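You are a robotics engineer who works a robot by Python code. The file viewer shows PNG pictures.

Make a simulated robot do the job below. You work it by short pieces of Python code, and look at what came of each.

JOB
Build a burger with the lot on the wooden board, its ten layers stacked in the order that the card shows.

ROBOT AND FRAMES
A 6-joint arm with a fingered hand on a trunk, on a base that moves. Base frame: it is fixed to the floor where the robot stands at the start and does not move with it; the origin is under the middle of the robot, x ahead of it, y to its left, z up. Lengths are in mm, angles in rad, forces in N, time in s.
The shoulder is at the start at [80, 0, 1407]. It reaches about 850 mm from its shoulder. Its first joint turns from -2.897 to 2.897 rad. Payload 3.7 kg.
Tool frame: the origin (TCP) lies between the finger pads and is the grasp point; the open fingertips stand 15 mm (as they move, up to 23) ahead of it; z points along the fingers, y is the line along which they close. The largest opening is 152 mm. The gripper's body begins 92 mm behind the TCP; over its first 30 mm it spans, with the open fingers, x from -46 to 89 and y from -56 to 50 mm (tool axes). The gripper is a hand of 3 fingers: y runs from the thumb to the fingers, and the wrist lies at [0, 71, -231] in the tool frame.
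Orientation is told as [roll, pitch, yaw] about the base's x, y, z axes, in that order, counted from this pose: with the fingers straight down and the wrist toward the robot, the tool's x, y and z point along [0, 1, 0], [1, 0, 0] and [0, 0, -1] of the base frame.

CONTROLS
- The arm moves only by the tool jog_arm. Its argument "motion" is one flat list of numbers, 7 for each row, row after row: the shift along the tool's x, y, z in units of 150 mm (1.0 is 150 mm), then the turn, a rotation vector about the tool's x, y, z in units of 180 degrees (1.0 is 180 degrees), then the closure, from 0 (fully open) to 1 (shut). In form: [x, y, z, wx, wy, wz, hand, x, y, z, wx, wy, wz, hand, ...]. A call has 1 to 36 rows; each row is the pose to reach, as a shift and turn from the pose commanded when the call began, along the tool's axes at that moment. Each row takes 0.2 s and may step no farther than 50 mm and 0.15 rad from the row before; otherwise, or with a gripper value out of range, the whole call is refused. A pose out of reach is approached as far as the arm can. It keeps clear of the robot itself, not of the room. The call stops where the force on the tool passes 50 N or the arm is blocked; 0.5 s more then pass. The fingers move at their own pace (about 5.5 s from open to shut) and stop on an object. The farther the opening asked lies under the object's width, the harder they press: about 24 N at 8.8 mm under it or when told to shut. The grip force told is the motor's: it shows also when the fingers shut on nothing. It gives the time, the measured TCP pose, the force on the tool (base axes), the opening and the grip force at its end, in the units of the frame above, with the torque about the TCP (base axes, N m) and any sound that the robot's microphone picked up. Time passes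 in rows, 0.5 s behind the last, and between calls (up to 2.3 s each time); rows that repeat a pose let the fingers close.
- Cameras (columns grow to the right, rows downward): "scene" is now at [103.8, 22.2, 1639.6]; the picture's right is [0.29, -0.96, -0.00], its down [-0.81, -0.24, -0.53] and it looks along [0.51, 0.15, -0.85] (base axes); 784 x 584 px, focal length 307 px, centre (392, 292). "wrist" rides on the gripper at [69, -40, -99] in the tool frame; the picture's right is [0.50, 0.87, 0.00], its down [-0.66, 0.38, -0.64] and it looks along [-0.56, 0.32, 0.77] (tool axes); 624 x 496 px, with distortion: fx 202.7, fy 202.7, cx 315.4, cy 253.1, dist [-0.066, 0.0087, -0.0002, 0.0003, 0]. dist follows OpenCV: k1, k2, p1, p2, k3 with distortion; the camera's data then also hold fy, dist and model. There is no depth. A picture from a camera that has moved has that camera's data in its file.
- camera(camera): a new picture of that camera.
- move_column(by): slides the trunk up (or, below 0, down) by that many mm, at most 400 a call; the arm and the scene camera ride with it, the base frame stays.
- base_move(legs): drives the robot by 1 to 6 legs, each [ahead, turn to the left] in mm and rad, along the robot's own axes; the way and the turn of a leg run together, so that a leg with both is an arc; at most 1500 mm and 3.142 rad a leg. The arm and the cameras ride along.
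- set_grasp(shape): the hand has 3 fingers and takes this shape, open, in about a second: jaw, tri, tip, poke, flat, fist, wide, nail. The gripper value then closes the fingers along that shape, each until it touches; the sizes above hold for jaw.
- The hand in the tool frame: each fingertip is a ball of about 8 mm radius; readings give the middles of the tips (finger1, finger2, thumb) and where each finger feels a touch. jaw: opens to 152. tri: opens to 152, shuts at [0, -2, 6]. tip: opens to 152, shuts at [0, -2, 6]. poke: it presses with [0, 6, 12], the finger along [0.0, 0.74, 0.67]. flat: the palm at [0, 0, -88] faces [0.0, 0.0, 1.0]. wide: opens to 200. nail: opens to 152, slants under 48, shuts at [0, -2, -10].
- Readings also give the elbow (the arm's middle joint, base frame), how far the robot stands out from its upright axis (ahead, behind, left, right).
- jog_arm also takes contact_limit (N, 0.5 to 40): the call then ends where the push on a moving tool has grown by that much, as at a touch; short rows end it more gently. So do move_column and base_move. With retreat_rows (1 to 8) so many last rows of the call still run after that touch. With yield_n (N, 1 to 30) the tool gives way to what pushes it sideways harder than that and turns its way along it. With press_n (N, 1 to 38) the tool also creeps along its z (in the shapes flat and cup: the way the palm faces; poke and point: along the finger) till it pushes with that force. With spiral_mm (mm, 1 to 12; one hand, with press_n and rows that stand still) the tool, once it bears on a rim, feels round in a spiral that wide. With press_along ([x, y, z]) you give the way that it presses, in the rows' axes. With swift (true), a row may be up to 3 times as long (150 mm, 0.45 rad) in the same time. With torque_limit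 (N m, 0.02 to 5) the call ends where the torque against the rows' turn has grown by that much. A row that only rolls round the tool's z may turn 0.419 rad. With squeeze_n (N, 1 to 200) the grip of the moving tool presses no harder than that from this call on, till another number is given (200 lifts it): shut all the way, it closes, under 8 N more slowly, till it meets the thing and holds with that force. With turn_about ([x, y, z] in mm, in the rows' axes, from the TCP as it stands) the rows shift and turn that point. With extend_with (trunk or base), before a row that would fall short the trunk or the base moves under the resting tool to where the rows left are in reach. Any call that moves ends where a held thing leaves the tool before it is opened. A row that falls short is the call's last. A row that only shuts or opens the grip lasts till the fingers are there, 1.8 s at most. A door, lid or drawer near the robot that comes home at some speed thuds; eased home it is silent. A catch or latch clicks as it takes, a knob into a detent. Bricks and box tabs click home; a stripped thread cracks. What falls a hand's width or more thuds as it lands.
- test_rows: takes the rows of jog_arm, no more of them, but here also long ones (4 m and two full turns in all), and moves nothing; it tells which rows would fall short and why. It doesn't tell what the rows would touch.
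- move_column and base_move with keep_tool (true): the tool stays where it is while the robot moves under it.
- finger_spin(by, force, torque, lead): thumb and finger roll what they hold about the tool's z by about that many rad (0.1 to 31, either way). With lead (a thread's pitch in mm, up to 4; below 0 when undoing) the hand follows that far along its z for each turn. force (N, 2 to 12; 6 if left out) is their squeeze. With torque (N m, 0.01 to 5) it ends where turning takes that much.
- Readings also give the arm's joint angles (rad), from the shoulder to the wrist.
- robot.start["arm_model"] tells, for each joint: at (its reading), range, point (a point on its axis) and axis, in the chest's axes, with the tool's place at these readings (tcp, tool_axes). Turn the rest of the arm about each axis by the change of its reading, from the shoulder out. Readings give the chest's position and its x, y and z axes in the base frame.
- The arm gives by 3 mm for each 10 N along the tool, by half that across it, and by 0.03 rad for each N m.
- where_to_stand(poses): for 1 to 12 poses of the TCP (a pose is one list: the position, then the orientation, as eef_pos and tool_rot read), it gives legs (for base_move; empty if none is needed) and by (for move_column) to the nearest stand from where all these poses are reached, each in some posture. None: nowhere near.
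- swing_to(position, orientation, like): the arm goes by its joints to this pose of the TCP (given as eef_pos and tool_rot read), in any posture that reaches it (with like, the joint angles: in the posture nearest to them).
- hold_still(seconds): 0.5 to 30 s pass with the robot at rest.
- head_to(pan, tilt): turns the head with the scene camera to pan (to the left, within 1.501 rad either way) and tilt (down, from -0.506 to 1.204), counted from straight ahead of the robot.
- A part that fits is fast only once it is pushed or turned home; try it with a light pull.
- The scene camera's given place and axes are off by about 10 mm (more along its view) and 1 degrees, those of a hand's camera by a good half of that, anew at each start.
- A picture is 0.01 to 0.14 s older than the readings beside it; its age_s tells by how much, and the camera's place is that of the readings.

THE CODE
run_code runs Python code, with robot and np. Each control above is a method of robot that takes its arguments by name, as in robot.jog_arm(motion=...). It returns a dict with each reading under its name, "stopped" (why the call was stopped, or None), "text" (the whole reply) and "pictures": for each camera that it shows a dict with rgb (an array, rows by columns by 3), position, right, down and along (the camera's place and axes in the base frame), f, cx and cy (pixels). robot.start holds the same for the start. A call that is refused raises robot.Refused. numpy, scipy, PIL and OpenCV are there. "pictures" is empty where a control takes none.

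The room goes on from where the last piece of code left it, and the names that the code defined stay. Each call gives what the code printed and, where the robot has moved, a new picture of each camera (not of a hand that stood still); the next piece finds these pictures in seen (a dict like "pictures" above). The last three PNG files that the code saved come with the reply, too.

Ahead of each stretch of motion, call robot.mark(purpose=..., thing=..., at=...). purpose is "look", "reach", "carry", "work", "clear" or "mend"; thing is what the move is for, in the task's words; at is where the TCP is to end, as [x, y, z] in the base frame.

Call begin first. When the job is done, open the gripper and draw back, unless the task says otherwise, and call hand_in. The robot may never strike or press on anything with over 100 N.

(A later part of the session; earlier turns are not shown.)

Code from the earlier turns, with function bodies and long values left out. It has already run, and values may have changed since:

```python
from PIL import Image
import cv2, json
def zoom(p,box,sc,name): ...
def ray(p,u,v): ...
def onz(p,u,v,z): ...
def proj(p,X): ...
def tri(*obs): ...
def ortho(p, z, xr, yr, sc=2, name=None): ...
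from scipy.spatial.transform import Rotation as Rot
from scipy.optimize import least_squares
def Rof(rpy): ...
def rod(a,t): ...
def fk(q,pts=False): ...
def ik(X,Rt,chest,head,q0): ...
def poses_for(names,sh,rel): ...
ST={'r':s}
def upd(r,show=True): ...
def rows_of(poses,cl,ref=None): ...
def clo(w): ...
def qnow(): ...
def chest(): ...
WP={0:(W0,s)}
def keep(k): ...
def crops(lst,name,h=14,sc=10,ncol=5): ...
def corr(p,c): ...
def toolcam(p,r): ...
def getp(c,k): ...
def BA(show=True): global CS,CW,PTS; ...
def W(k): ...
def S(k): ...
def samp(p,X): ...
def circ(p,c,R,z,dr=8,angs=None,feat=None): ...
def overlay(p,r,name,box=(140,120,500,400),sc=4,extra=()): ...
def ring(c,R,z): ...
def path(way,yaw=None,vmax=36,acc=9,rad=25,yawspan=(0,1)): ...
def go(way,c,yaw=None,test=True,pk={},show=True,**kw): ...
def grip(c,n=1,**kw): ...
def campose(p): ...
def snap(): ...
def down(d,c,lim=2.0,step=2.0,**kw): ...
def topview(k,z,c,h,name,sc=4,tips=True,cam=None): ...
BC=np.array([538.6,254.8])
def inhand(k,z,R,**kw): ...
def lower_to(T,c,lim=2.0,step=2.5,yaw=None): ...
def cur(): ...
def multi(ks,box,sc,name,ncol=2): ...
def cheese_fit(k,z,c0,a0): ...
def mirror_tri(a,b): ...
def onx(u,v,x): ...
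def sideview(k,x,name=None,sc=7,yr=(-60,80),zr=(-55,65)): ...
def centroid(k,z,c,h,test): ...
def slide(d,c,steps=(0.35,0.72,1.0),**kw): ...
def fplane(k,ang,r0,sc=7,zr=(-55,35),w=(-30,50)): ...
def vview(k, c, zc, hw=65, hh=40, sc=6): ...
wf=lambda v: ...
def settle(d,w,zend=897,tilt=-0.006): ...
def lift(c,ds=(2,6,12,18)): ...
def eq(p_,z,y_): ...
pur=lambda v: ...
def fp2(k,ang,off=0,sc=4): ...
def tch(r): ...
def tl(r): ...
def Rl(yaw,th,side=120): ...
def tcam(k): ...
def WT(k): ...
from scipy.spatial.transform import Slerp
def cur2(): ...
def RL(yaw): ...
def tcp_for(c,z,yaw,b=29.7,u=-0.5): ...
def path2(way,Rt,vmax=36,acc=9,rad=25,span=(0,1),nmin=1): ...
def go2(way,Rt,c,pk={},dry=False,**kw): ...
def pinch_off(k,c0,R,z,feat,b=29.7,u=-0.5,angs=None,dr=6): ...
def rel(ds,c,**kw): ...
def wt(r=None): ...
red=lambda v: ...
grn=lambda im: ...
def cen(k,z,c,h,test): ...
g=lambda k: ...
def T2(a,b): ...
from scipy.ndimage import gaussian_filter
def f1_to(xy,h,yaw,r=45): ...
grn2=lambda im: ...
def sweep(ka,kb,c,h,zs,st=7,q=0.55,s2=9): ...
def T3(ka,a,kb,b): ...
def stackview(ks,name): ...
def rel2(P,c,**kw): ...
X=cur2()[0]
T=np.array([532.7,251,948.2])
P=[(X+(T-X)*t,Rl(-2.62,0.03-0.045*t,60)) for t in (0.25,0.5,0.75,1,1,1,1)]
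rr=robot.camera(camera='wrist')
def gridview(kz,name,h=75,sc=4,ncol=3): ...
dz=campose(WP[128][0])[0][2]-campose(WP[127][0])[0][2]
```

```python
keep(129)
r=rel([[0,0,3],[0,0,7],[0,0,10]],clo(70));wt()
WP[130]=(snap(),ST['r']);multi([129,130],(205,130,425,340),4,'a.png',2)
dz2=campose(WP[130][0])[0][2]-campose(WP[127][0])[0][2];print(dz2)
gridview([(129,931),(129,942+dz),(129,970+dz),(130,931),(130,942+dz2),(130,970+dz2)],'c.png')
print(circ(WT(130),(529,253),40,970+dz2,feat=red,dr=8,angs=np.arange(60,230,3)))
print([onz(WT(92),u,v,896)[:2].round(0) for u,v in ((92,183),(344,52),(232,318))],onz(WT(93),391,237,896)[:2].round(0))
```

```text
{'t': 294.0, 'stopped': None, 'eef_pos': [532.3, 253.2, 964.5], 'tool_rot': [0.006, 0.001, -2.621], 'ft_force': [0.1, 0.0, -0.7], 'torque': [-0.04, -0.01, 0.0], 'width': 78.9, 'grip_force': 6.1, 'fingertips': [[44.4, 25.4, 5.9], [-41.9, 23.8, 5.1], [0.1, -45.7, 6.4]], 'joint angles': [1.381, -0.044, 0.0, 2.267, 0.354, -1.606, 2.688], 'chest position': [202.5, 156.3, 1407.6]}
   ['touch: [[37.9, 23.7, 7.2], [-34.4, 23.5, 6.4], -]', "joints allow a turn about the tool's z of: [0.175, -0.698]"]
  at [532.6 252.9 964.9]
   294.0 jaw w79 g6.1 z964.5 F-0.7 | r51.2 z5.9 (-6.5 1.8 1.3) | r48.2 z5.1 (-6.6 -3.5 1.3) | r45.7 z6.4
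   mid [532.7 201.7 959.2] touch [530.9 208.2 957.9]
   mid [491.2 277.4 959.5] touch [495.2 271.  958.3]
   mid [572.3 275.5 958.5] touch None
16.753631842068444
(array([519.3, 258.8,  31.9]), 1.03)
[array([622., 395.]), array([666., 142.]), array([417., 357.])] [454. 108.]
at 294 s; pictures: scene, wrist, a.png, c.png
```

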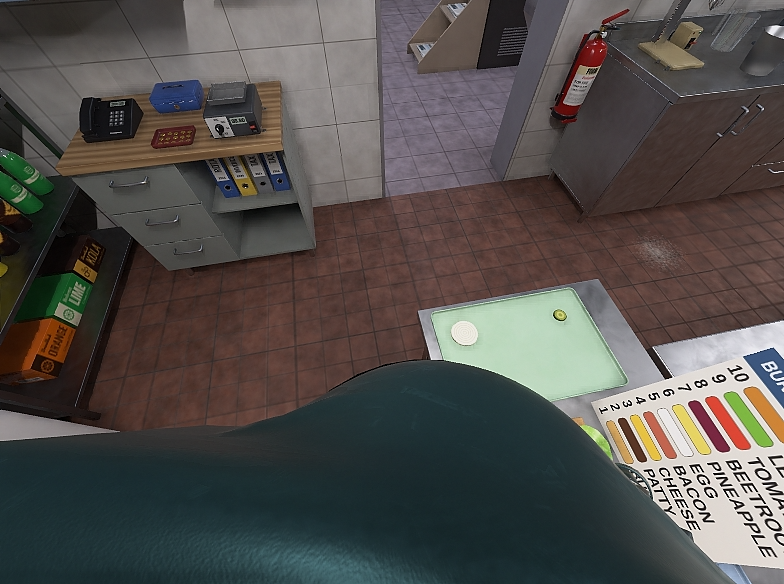

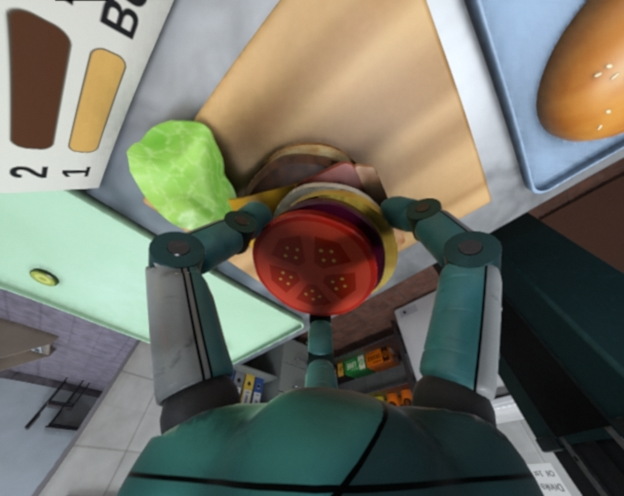

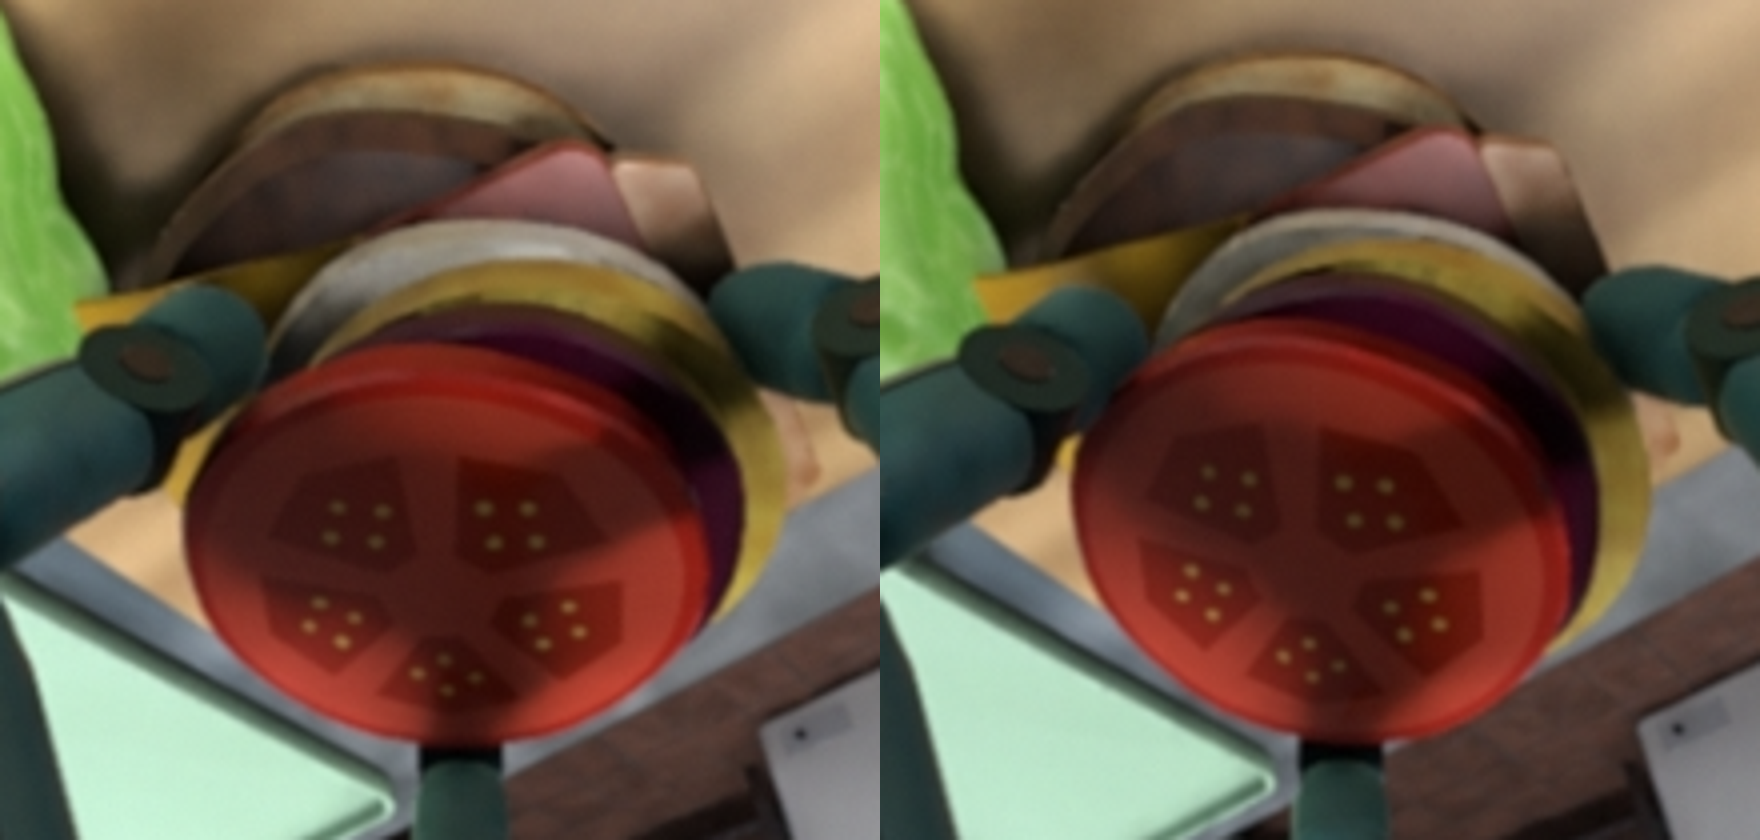

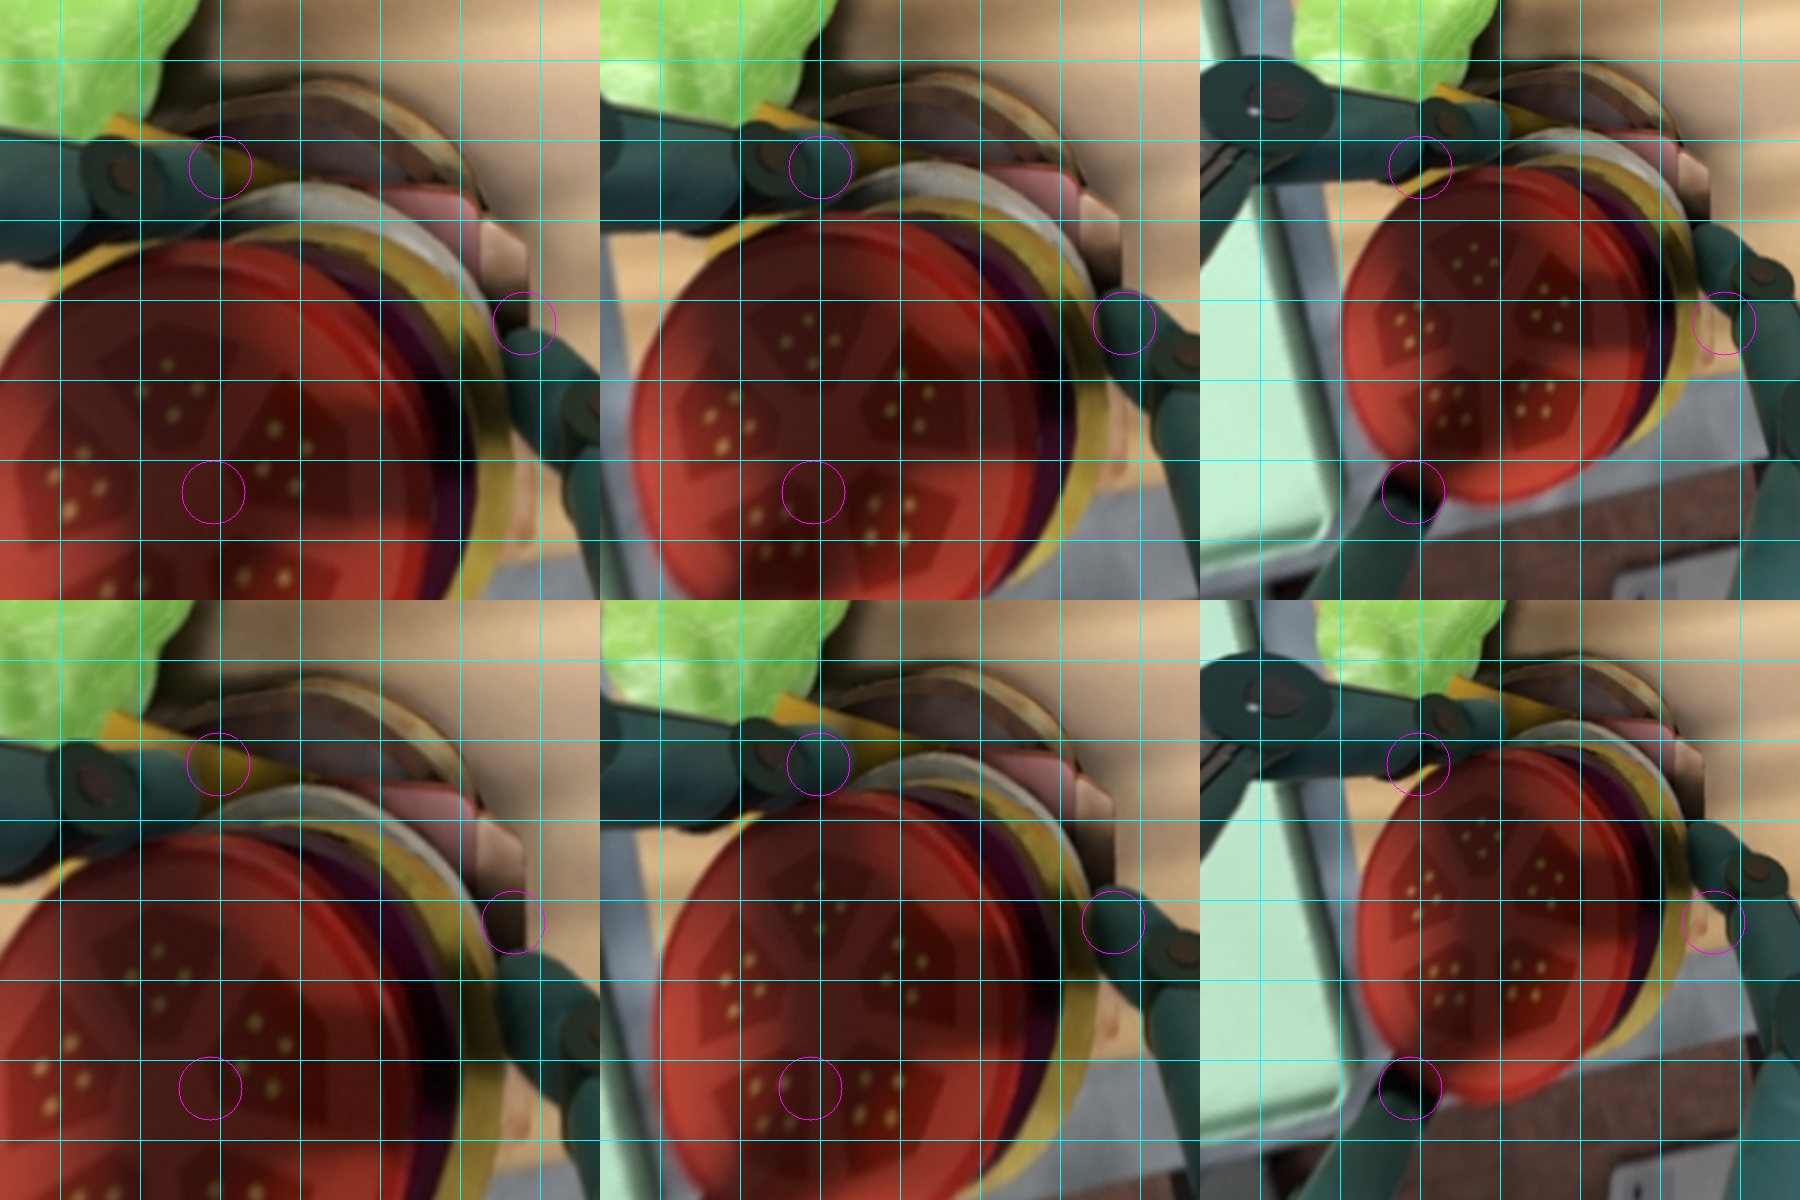

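```python
robot.mark(purpose='mend',thing='egg',at=[532.5,246,949.5])
r=rel([[0,-2.5,-3],[0,-5,-6.5],[0,-7,-10],[0,-7,-12.5],[0,-7,-14],[0,-7,-15.3]],clo(70),contact_limit=3);wt()
WP[131]=(snap(),ST['r']);multi([130,131],(205,130,425,340),4,'a.png',2)
gridview([(131,935.5),(131,942),(131,972.3)],'c.png')
print(circ(WT(131),(529,252),40,972.3,feat=red,dr=8,angs=np.arange(60,230,3)))
```

```text
{'t': 296.3, 'stopped': "stopped in row 5: the force on the tool changed by as much as was asked; the commanded pose now lies on the row's line, as far along as the tool got", 'eef_pos': [531.9, 245.5, 954.8], 'tool_rot': [0.005, -0.002, -2.623], 'ft_force': [0.5, -0.4, 0.8], 'torque': [0.01, 0.04, 0.0], 'width': 74.9, 'grip_force': 6.0, 'fingertips': [[41.7, 25.9, 5.5], [-39.7, 22.7, 6.3], [-0.2, -43.3, 5.8]], 'joint angles': [1.412, -0.056, 0.0, 2.239, 0.372, -1.578, 2.651], 'chest position': [202.3, 155.9, 1407.6]}
   ['touch: [[38.1, 21.9, 6.8], [-36.0, 23.1, 10.1], [1.1, -38.4, 4.4]]', "joints allow a turn about the tool's z of: [0.349, -0.873]", "stopped in row 5: the force on the tool changed by as much as was asked; the commanded pose now lies on the row's line, as far along as the tool got"]
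  at [532.3 245.1 955.6]
   296.3 jaw w75 g6.0 z954.8 F0.8 | r49.1 z5.5 (-5.1 -1.7 1.3) | r45.7 z6.3 (-3.0 -2.2 3.8) | r43.3 z5.8 (-4.9 1.3 -1.4)
   mid [530.5 196.1 950.4] touch [532.2 201.2 949. ]
   mid [492.9 268.3 949.1] touch [494.4 264.9 945.3]
   mid [569.8 266.8 949.7] touch [566.2 263.2 951.1]
(array([529.5, 249.9,  40.7]), 0.58)
at 297 s; pictures: scene, wrist, a.png, c.png
```

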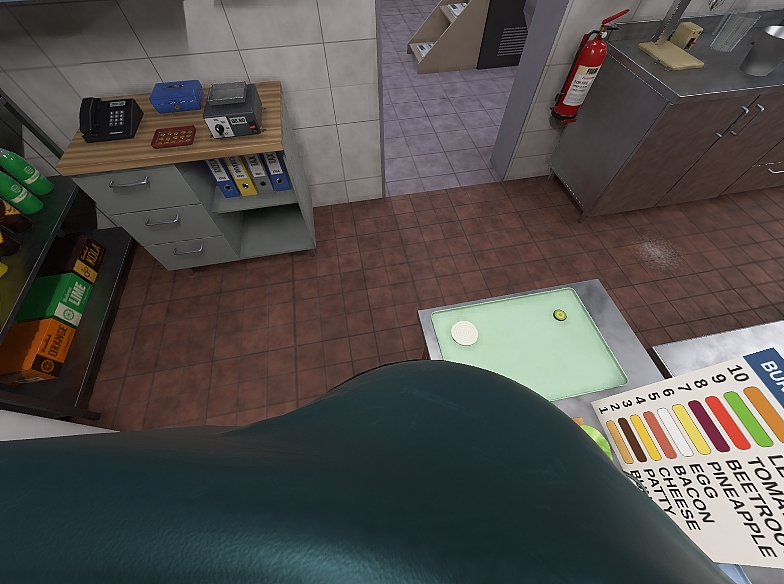

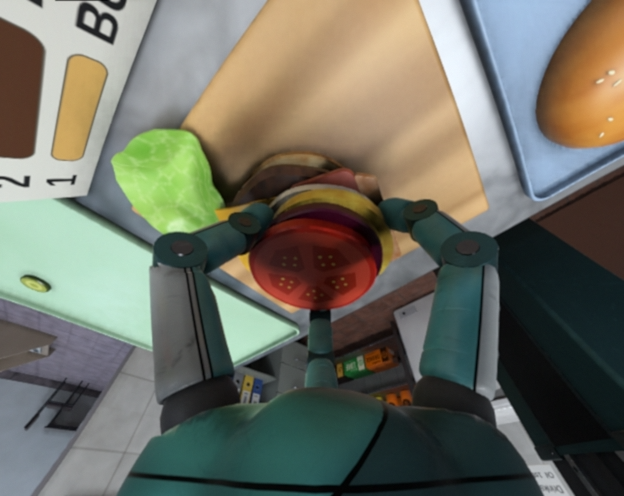

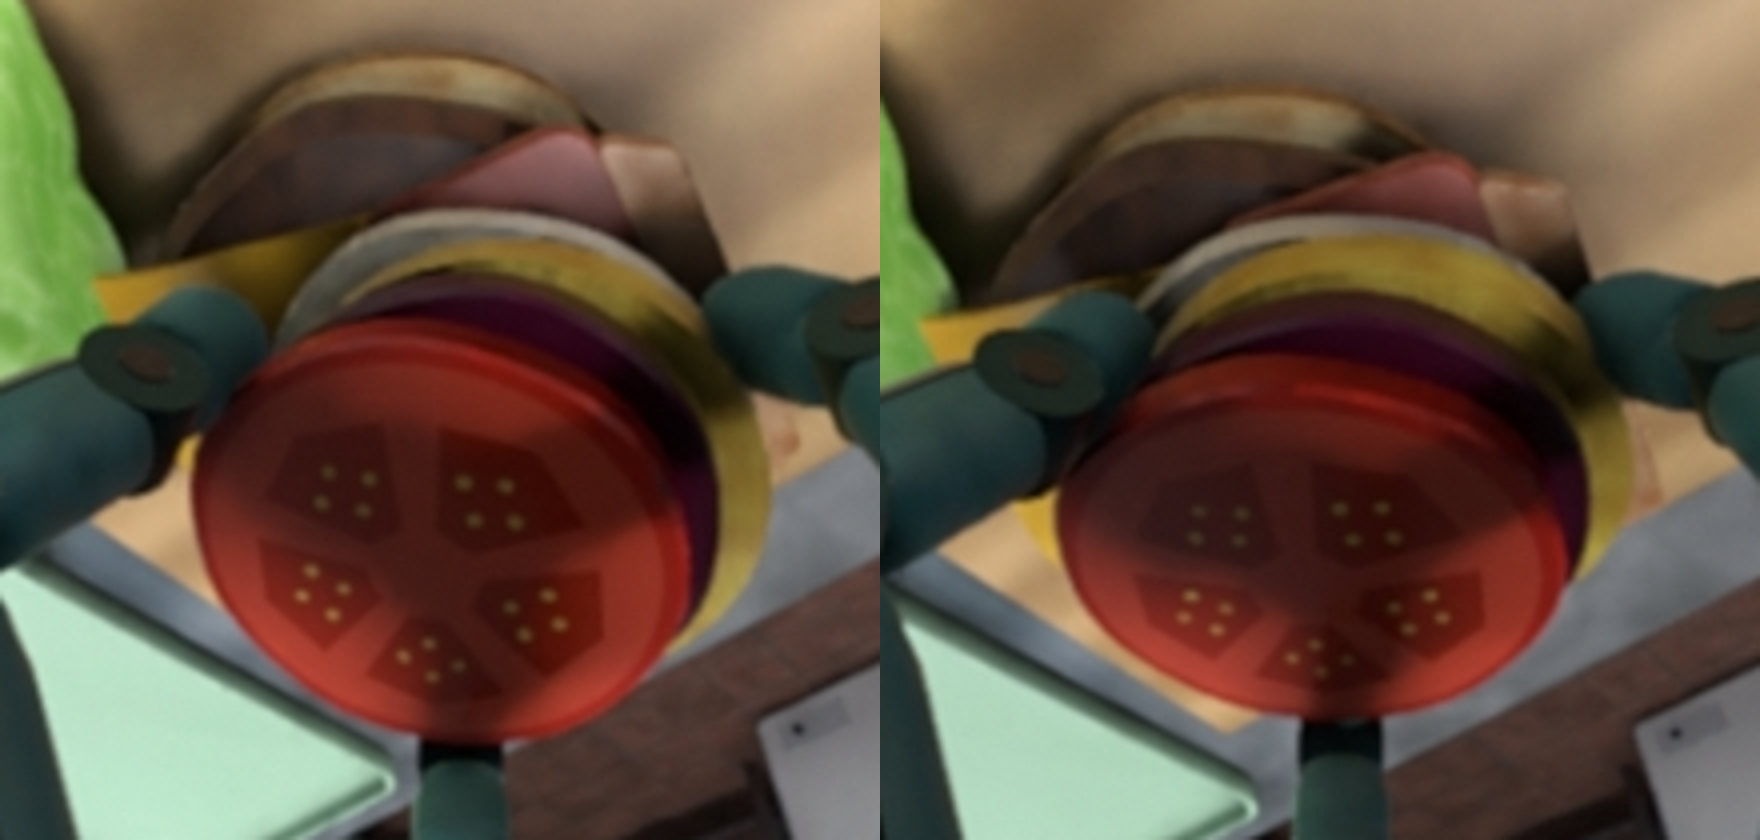

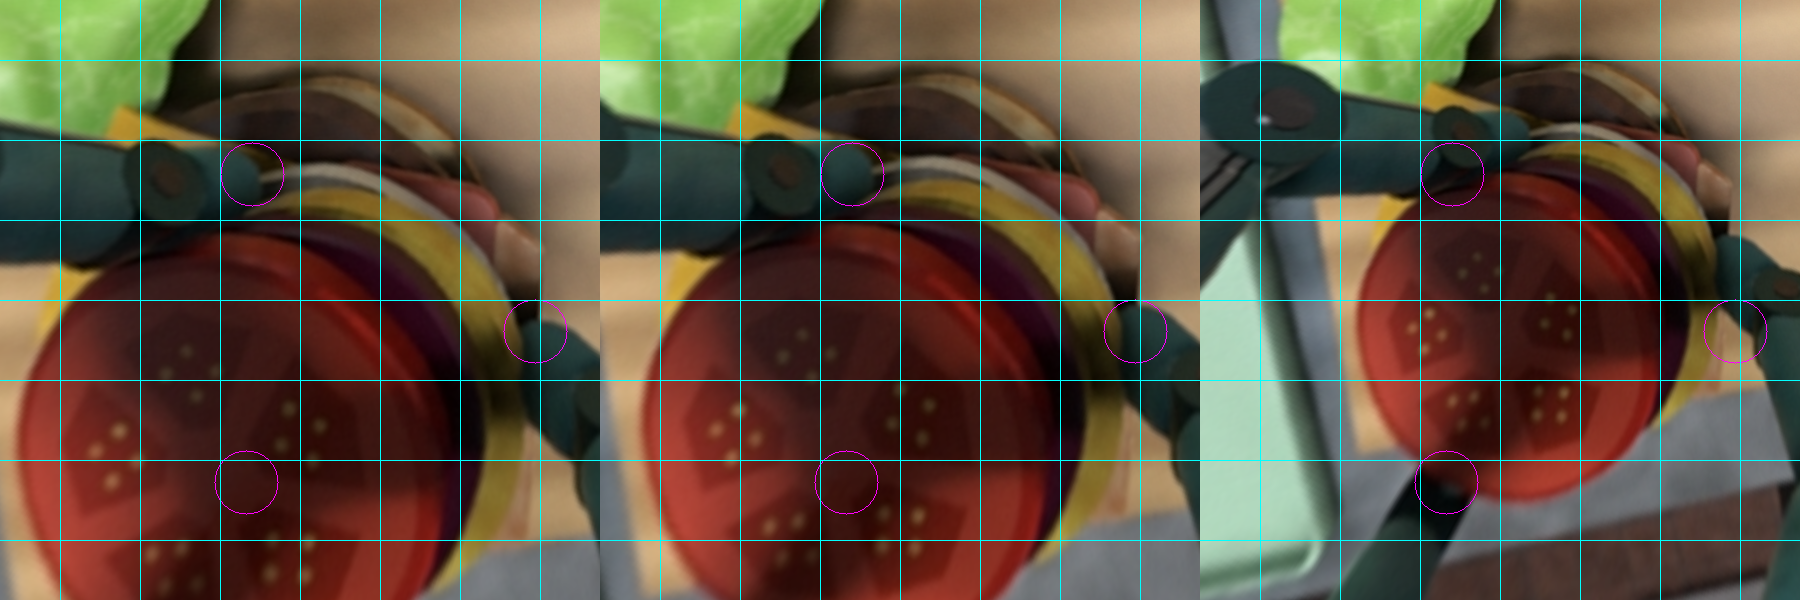

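```python
keep(132)
robot.mark(purpose='mend',thing='egg',at=[531,247,949.5])
X,R=cur2();T=np.array([531,246.5,949.8])
P=[(X,R),(X,R)]+[(X+(T-X)*t,Rl(-2.62,-0.005-0.04*t,60)) for t in (0.35,0.75,1)]
r=rel2(P,[clo(88),clo(97),clo(101),clo(101),clo(101)]);wt()
WP[133]=(snap(),ST['r']);multi([124,133],(205,130,425,340),4,'a.png',2)
gridview([(133,935.5),(133,942),(133,972.3)],'c.png')
print(circ(WT(133),(529,250),40,972.3,feat=red,dr=8,angs=np.arange(60,230,3)))
for k in (124,133): print('egg',circ(WT(k),(531,248),44,941,feat=wf,dr=6,angs=np.arange(-60,40,2)))
```

```text
{'t': 299.2, 'stopped': None, 'eef_pos': [530.5, 247.5, 948.5], 'tool_rot': [0.04, -0.02, -2.622], 'ft_force': [-0.2, 0.5, 0.8], 'torque': [-0.02, -0.01, 0.0], 'width': 100.0, 'grip_force': 0.0, 'fingertips': [[50.5, 28.6, 6.1], [-51.3, 29.5, 6.3], [-0.3, -59.2, 6.7]], 'joint angles': [1.37, -0.072, 0.0, 2.234, 0.314, -1.55, 2.655], 'chest position': [202.2, 156.3, 1407.6]}
   ["joints allow a turn about the tool's z of: [0.349, -0.873]"]
  at [530.4 246.1 949.4]
   299.2 jaw w100 g0.0 z948.5 F0.8 | r58.0 z6.1 | r59.2 z6.3 | r59.2 z6.7
   mid [530.7 187.8 945.9] touch None
   mid [479.3 275.6 941.6] touch None
   mid [581.7 275.5 941.5] touch None
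(array([525.7, 246.6,  37.7]), 0.24)
egg (array([526.3, 249.6,  50.6]), 0.22)
egg (array([527.3, 241. ,  46.7]), 0.55)
at 299 s; pictures: scene, wrist, a.png, c.png
```

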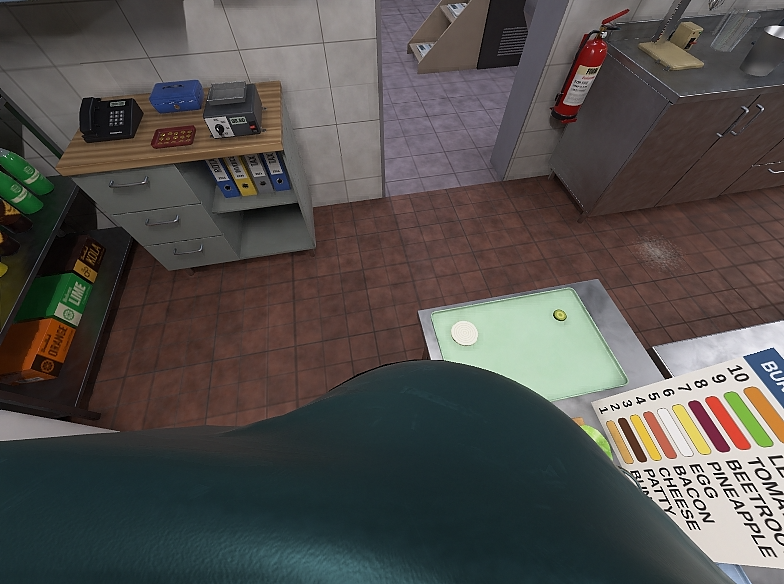

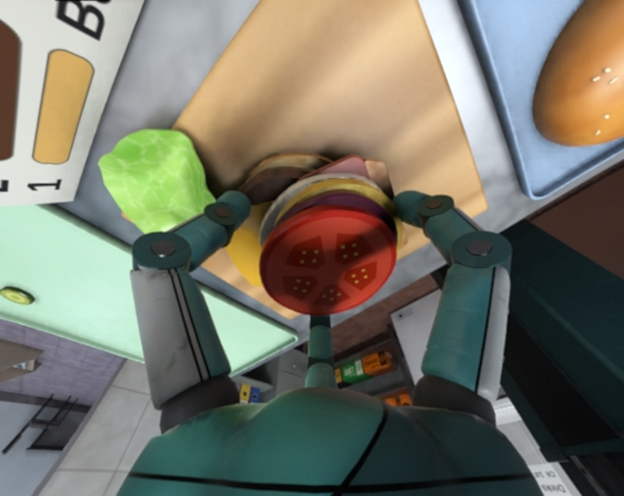

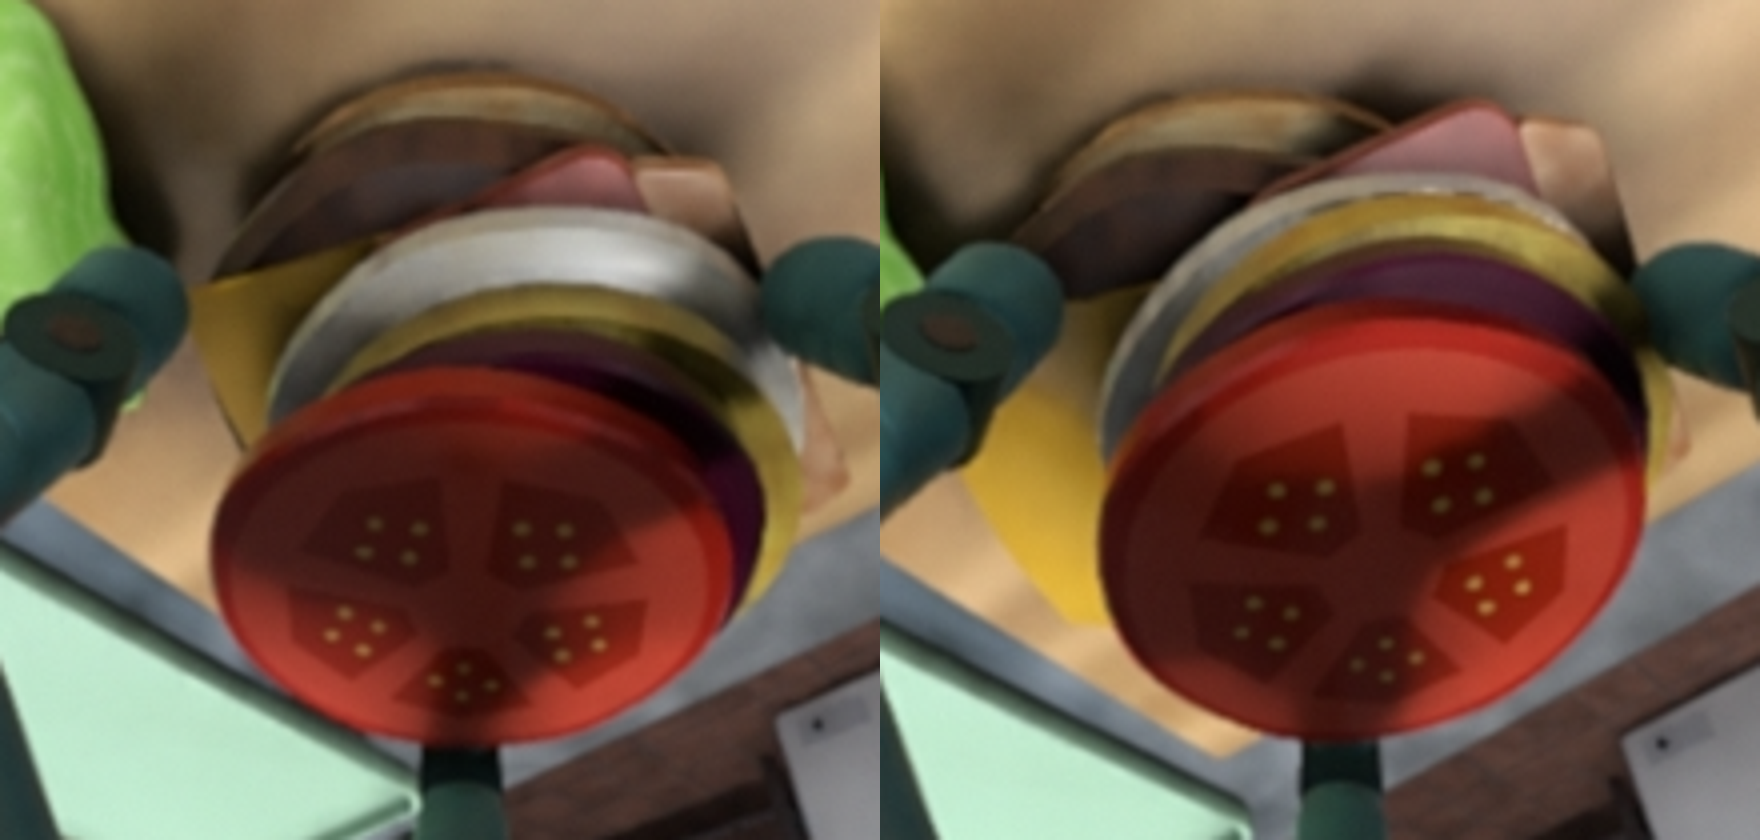

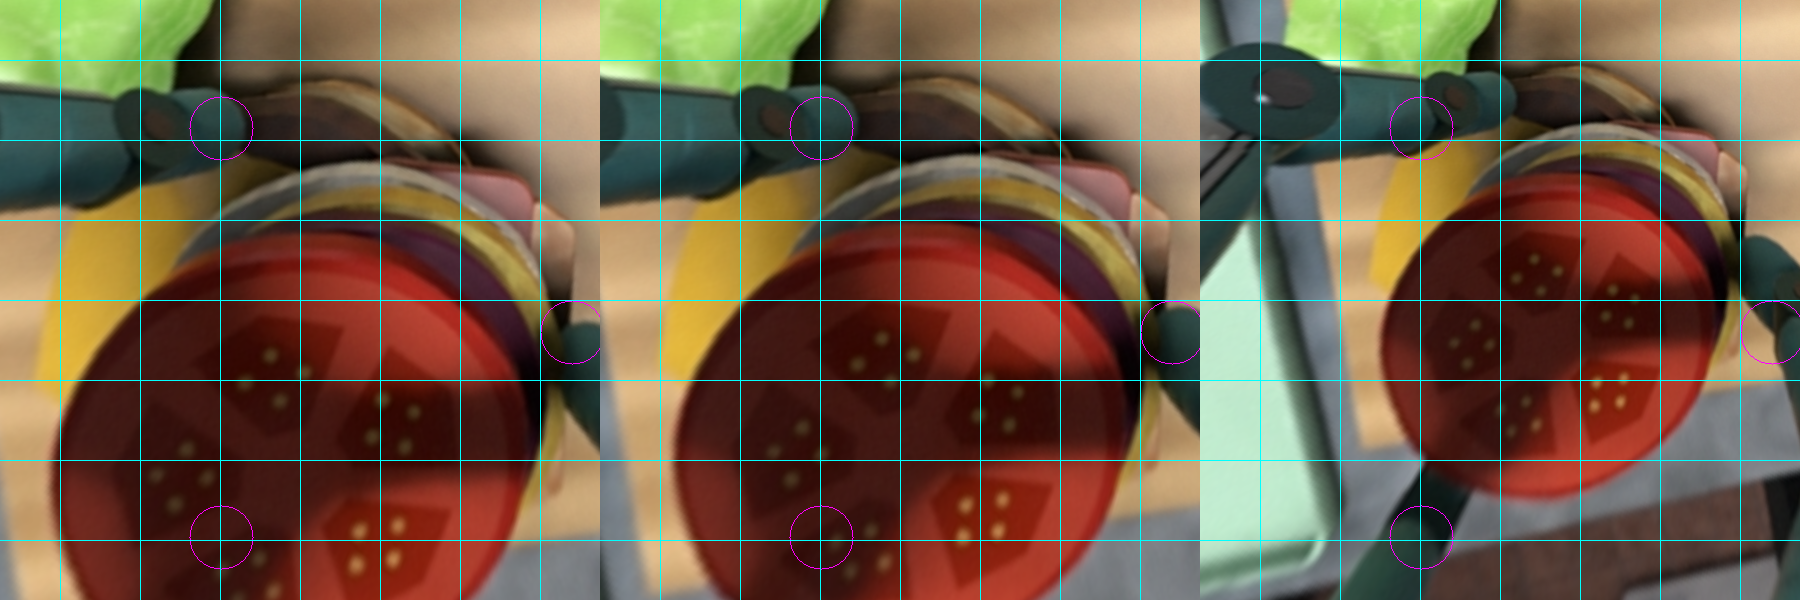

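```python
keep(134);rr=robot.camera(camera='wrist');WP[135]=(rr['pictures']['wrist'],ST['r'])
from scipy.ndimage import maximum_filter
def seeds(k):
    im=cv2.resize(WP[k][0]['rgb'],None,fx=4,fy=4,interpolation=cv2.INTER_CUBIC).astype(float)
    sm=np.dstack([gaussian_filter(im[...,i],14) for i in range(3)]);mk=(sm[...,0]>2.2*sm[...,1])&(sm[...,1]>0.9*sm[...,2])
    mk=cv2.erode(mk.astype(np.uint8),np.ones((45,45),np.uint8))>0
    g=np.log(im[...,1]+5)-0.7*np.log(im[...,0]+5);g=gaussian_filter(g,3)-gaussian_filter(g,8)
    rr,cc=np.nonzero((g==maximum_filter(g,17))&mk&(g>0.07));o=np.argsort(-g[rr,cc])[:20]
    return np.c_[cc[o]+0.5,rr[o]+0.5]/4
s0=seeds(93);M=np.array([onz(WT(93),u,v,972.8) for u,v in s0]);print(len(M),M.mean(0));M=M-M.mean(0)
s0=seeds(82);M2=np.array([onz(WT(82),u,v,892.8) for u,v in s0]);M2-=M2.mean(0);print(len(M2),np.linalg.norm(M,axis=1).mean(),np.linalg.norm(M2,axis=1).mean())
def tpose(k,z=972):
    s=seeds(k);p=WT(k);c=np.mean([onz(p,u,v,z) for u,v in s],0);best=None
    for a in np.radians(np.arange(-30,31,15)):
        f=lambda x:np.min(np.linalg.norm(proj(p,x[:3]+M@Rot.from_rotvec(x[3:]).as_matrix().T)[None]-s[:,None],axis=2),1)
        o=least_squares(f,np.r_[c,0,0,a],loss='soft_l1',x_scale=[1,1,1,.03,.03,.03])
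        if best is None or o.cost<best.cost:best=o
    n=Rot.from_rotvec(best.x[3:]).as_matrix()[:,2]
    return len(s),best.x[:3].round(1),'normal',n.round(3),round(float(np.median(best.fun)),2)
for k in (93,118,121,124,127,130,131,133,135): print(k,tpose(k))
gridview([(133,934),(135,934),(135,940)],'c.png')
```

```text
20 [535.53353177 253.18387839 972.8       ]
20 19.09450782964219 19.22595176009911
93 (20, array([535.5, 253.2, 972.8]), 'normal', array([ 0., -0.,  1.]), 0.0)
118 (17, array([547.3, 227.2, 990.6]), 'normal', array([ 0.037, -0.766,  0.641]), 3.72)
121 (20, array([536.1, 246.8, 973.5]), 'normal', array([-0.003, -0.013,  1.   ]), 0.16)
124 (20, array([531.3, 261.4, 974.1]), 'normal', array([0.002, 0.012, 1.   ]), 0.16)
127 (20, array([526. , 254.5, 971.9]), 'normal', array([-0.027,  0.031,  0.999]), 0.23)
130 (20, array([530.4, 261.5, 981.8]), 'normal', array([0.189, 0.14 , 0.972]), 0.18)
131 (20, array([534.8, 251.4, 976.7]), 'normal', array([0.291, 0.253, 0.923]), 2.27)
133 (20, array([528.1, 241. , 974.2]), 'normal', array([-0.041, -0.1  ,  0.994]), 0.19)
135 (20, array([527.9, 241.1, 974. ]), 'normal', array([-0.038, -0.103,  0.994]), 0.17)
at 299 s; pictures: c.png
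```

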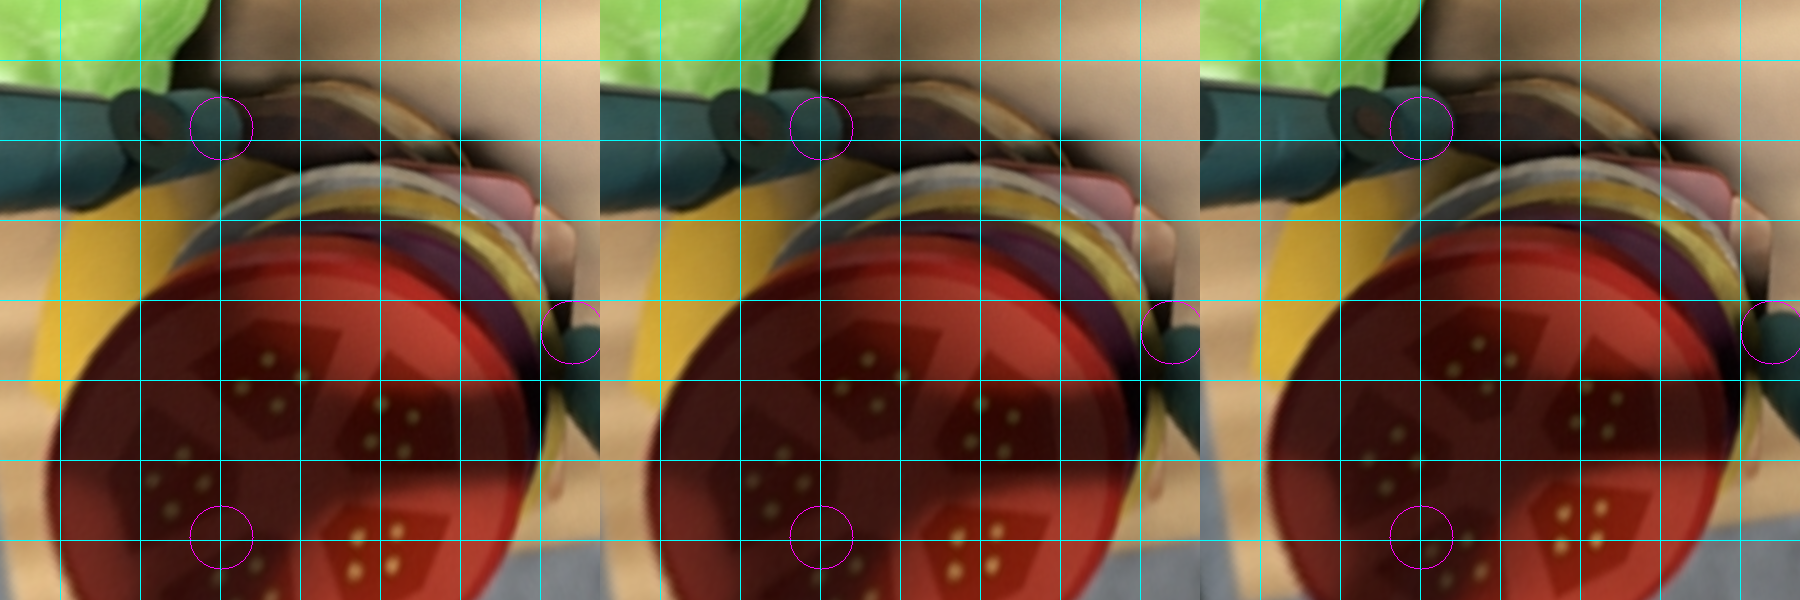

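```python
def Rn(yaw,nx,ny):
    return Rot.from_rotvec([-ny,nx,0]).as_matrix()@Rof([0,0,yaw])
X,R=cur2();T=np.array([530.5,241.5,950.0]);Rt=Rn(-2.62,-0.029,-0.041)
sp=Slerp([0,1],Rot.from_matrix([R,Rt]))
r=rel2([(X+(T-X)*min(1,t*1.4),sp(t).as_matrix()) for t in (0.3,0.7,1)],clo(100));wt()
if tch(r) is None:
    m=[]
    for w in (93,87,58): m+=[0,0,0,0,0,0,clo(w)]
    r=upd(robot.jog_arm(motion=m,squeeze_n=6));print(tl(r));wt()
WP[136]=(snap(),ST['r']);multi([135,136],(205,130,425,340),4,'a.png',2);print(tpose(136))
```

```text
{'t': 300.0, 'stopped': None, 'eef_pos': [530.9, 242.7, 949.2], 'tool_rot': [-0.022, 0.043, -2.623], 'ft_force': [0.0, -1.1, 0.4], 'torque': [-0.03, -0.01, -0.01], 'width': 100.0, 'grip_force': 0.1, 'fingertips': [[50.5, 28.6, 6.1], [-51.3, 29.5, 6.3], [-0.3, -59.2, 6.7]], 'joint angles': [1.47, -0.086, 0.0, 2.232, 0.443, -1.536, 2.609], 'chest position': [202.1, 156.2, 1407.6]}
   ["joints allow a turn about the tool's z of: [0.349, -0.873]"]
  at [530.5 241.9 949.7]
   300.0 jaw w100 g0.1 z949.2 F0.4 | r58.0 z6.1 | r59.2 z6.3 | r59.2 z6.7
   mid [530.9 184.1 941.2] touch None
   mid [479.5 272.  943.3] touch None
   mid [581.8 271.8 945.5] touch None
{'t': 301.2, 'stopped': None, 'eef_pos': [530.8, 242.7, 949.1], 'tool_rot': [-0.022, 0.04, -2.624], 'ft_force': [-0.8, -0.2, 0.9], 'torque': [0.01, 0.02, -0.02], 'width': 86.0, 'grip_force': 5.9, 'fingertips': [[45.6, 26.3, 6.4], [-44.7, 25.6, 5.9], [0.2, -50.8, 6.0]], 'joint angles': [1.47, -0.086, 0.0, 2.232, 0.442, -1.536, 2.611], 'chest position': [202.2, 156.2, 1407.6]}
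   ['mean force: [-0.26, -0.28, 0.02]', 'touch: [[39.9, 23.9, 8.0], [-38.6, 22.9, 7.0], [-1.4, -44.2, 8.0]]', "joints allow a turn about the tool's z of: [0.349, -0.873]"]
301.2 jaw w86 g5.9 z949.1 F0.9 | r52.6 z6.4 (-6.1 0.8 1.6) | r51.5 z5.9 (-6.6 -0.7 1.1) | r50.8 z6.0 (-6.6 -1.6 2.0)
   mid [530.3 189.5 941.1] touch [529.6 195.7 939.7]
   mid [486.1 268.2 943.6] touch [491.5 264.3 942.5]
   mid [574.7 267.1 945.6] touch [568.2 265.3 943.4]
(20, array([529.1, 242.4, 973.9]), 'normal', array([-0.029, -0.098,  0.995]), 0.19)
at 301 s; pictures: scene, wrist, a.png
```

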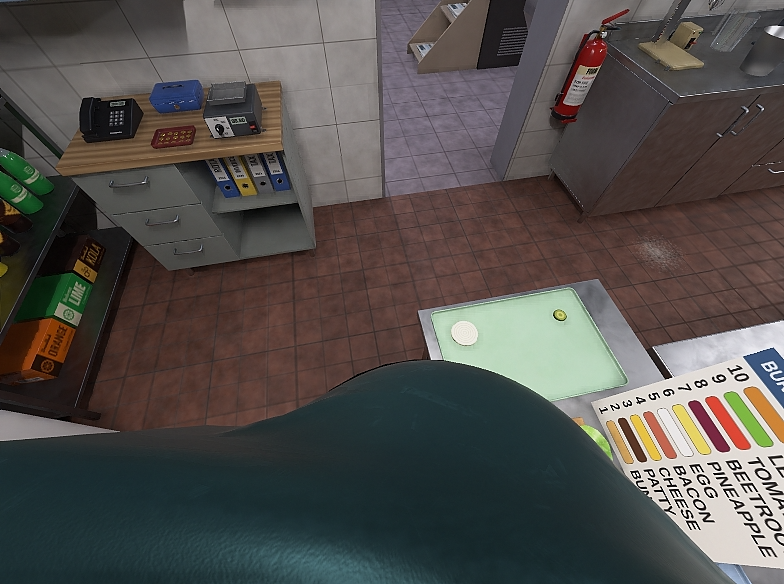

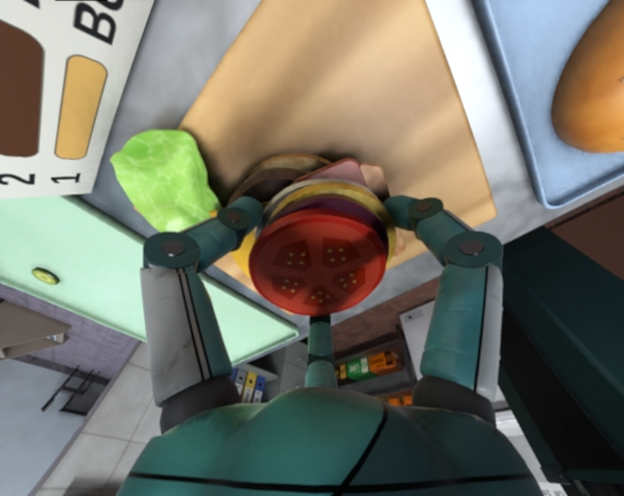

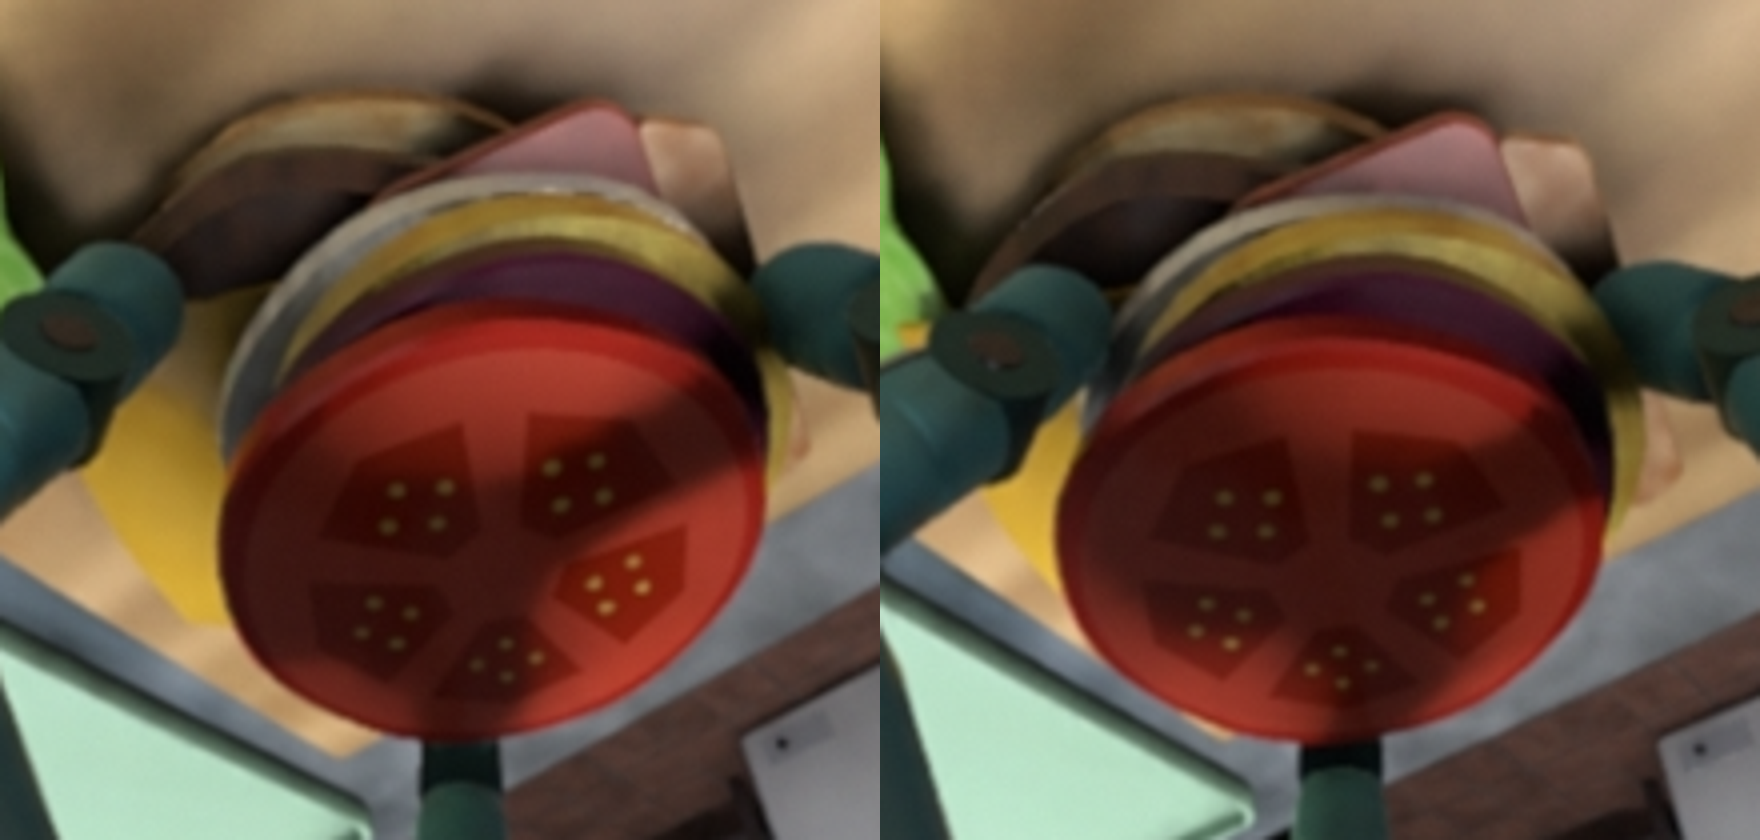

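```python
X,R=cur2();Rt=Rn(-2.62,-0.012,0.012);sp=Slerp([0,1],Rot.from_matrix([R,Rt]))
robot.mark(purpose='mend',thing='egg with pineapple, beetroot and tomato',at=[600,165,911])
r=rel2([(X+[0,0,z],sp(t).as_matrix()) for z,t in ((1.5,0.1),(4,0.5),(7,1))],clo(58));wt()
WP[137]=(snap(),ST['r']);multi([136,137],(205,130,425,340),4,'a.png',2);print(tpose(137))
gridview([(136,933),(137,933)],'c.png',ncol=2)
```

```text
{'t': 302.3, 'stopped': None, 'eef_pos': [530.8, 242.0, 957.2], 'tool_rot': [0.017, 0.011, -2.623], 'ft_force': [0.4, -0.1, 0.1], 'torque': [0.01, 0.04, 0.04], 'width': 77.5, 'grip_force': 5.3, 'fingertips': [[40.9, 24.5, 5.8], [-40.4, 23.5, 5.8], [0.0, -47.2, 6.1]], 'joint angles': [1.426, -0.068, 0.0, 2.255, 0.379, -1.571, 2.635], 'chest position': [202.3, 156.1, 1407.6]}
   ['touch: [[34.5, 20.5, 6.9], [-36.9, 23.5, 10.4], [0.5, -41.0, 6.6]]', "joints allow a turn about the tool's z of: [0.349, -0.698]"]
  at [531.3 241.4 957.6]
   302.3 jaw w78 g5.3 z957.2 F0.1 | r47.7 z5.8 (-7.5 -0.3 1.1) | r46.7 z5.8 (-3.0 -1.7 4.6) | r47.2 z6.1 (-6.2 0.5 0.5)
   mid [530.5 193.6 952.2] touch [530.8 201.2 951.1]
   mid [490.9 264.7 950.9] touch [492.8 261.6 946.4]
   mid [572.4 264.8 952. ] touch [567.2 261.2 951.5]
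(20, array([529.2, 252. , 974.2]), 'normal', array([0.017, 0.113, 0.993]), 0.72)
at 302 s; pictures: scene, wrist, a.png, c.png
```

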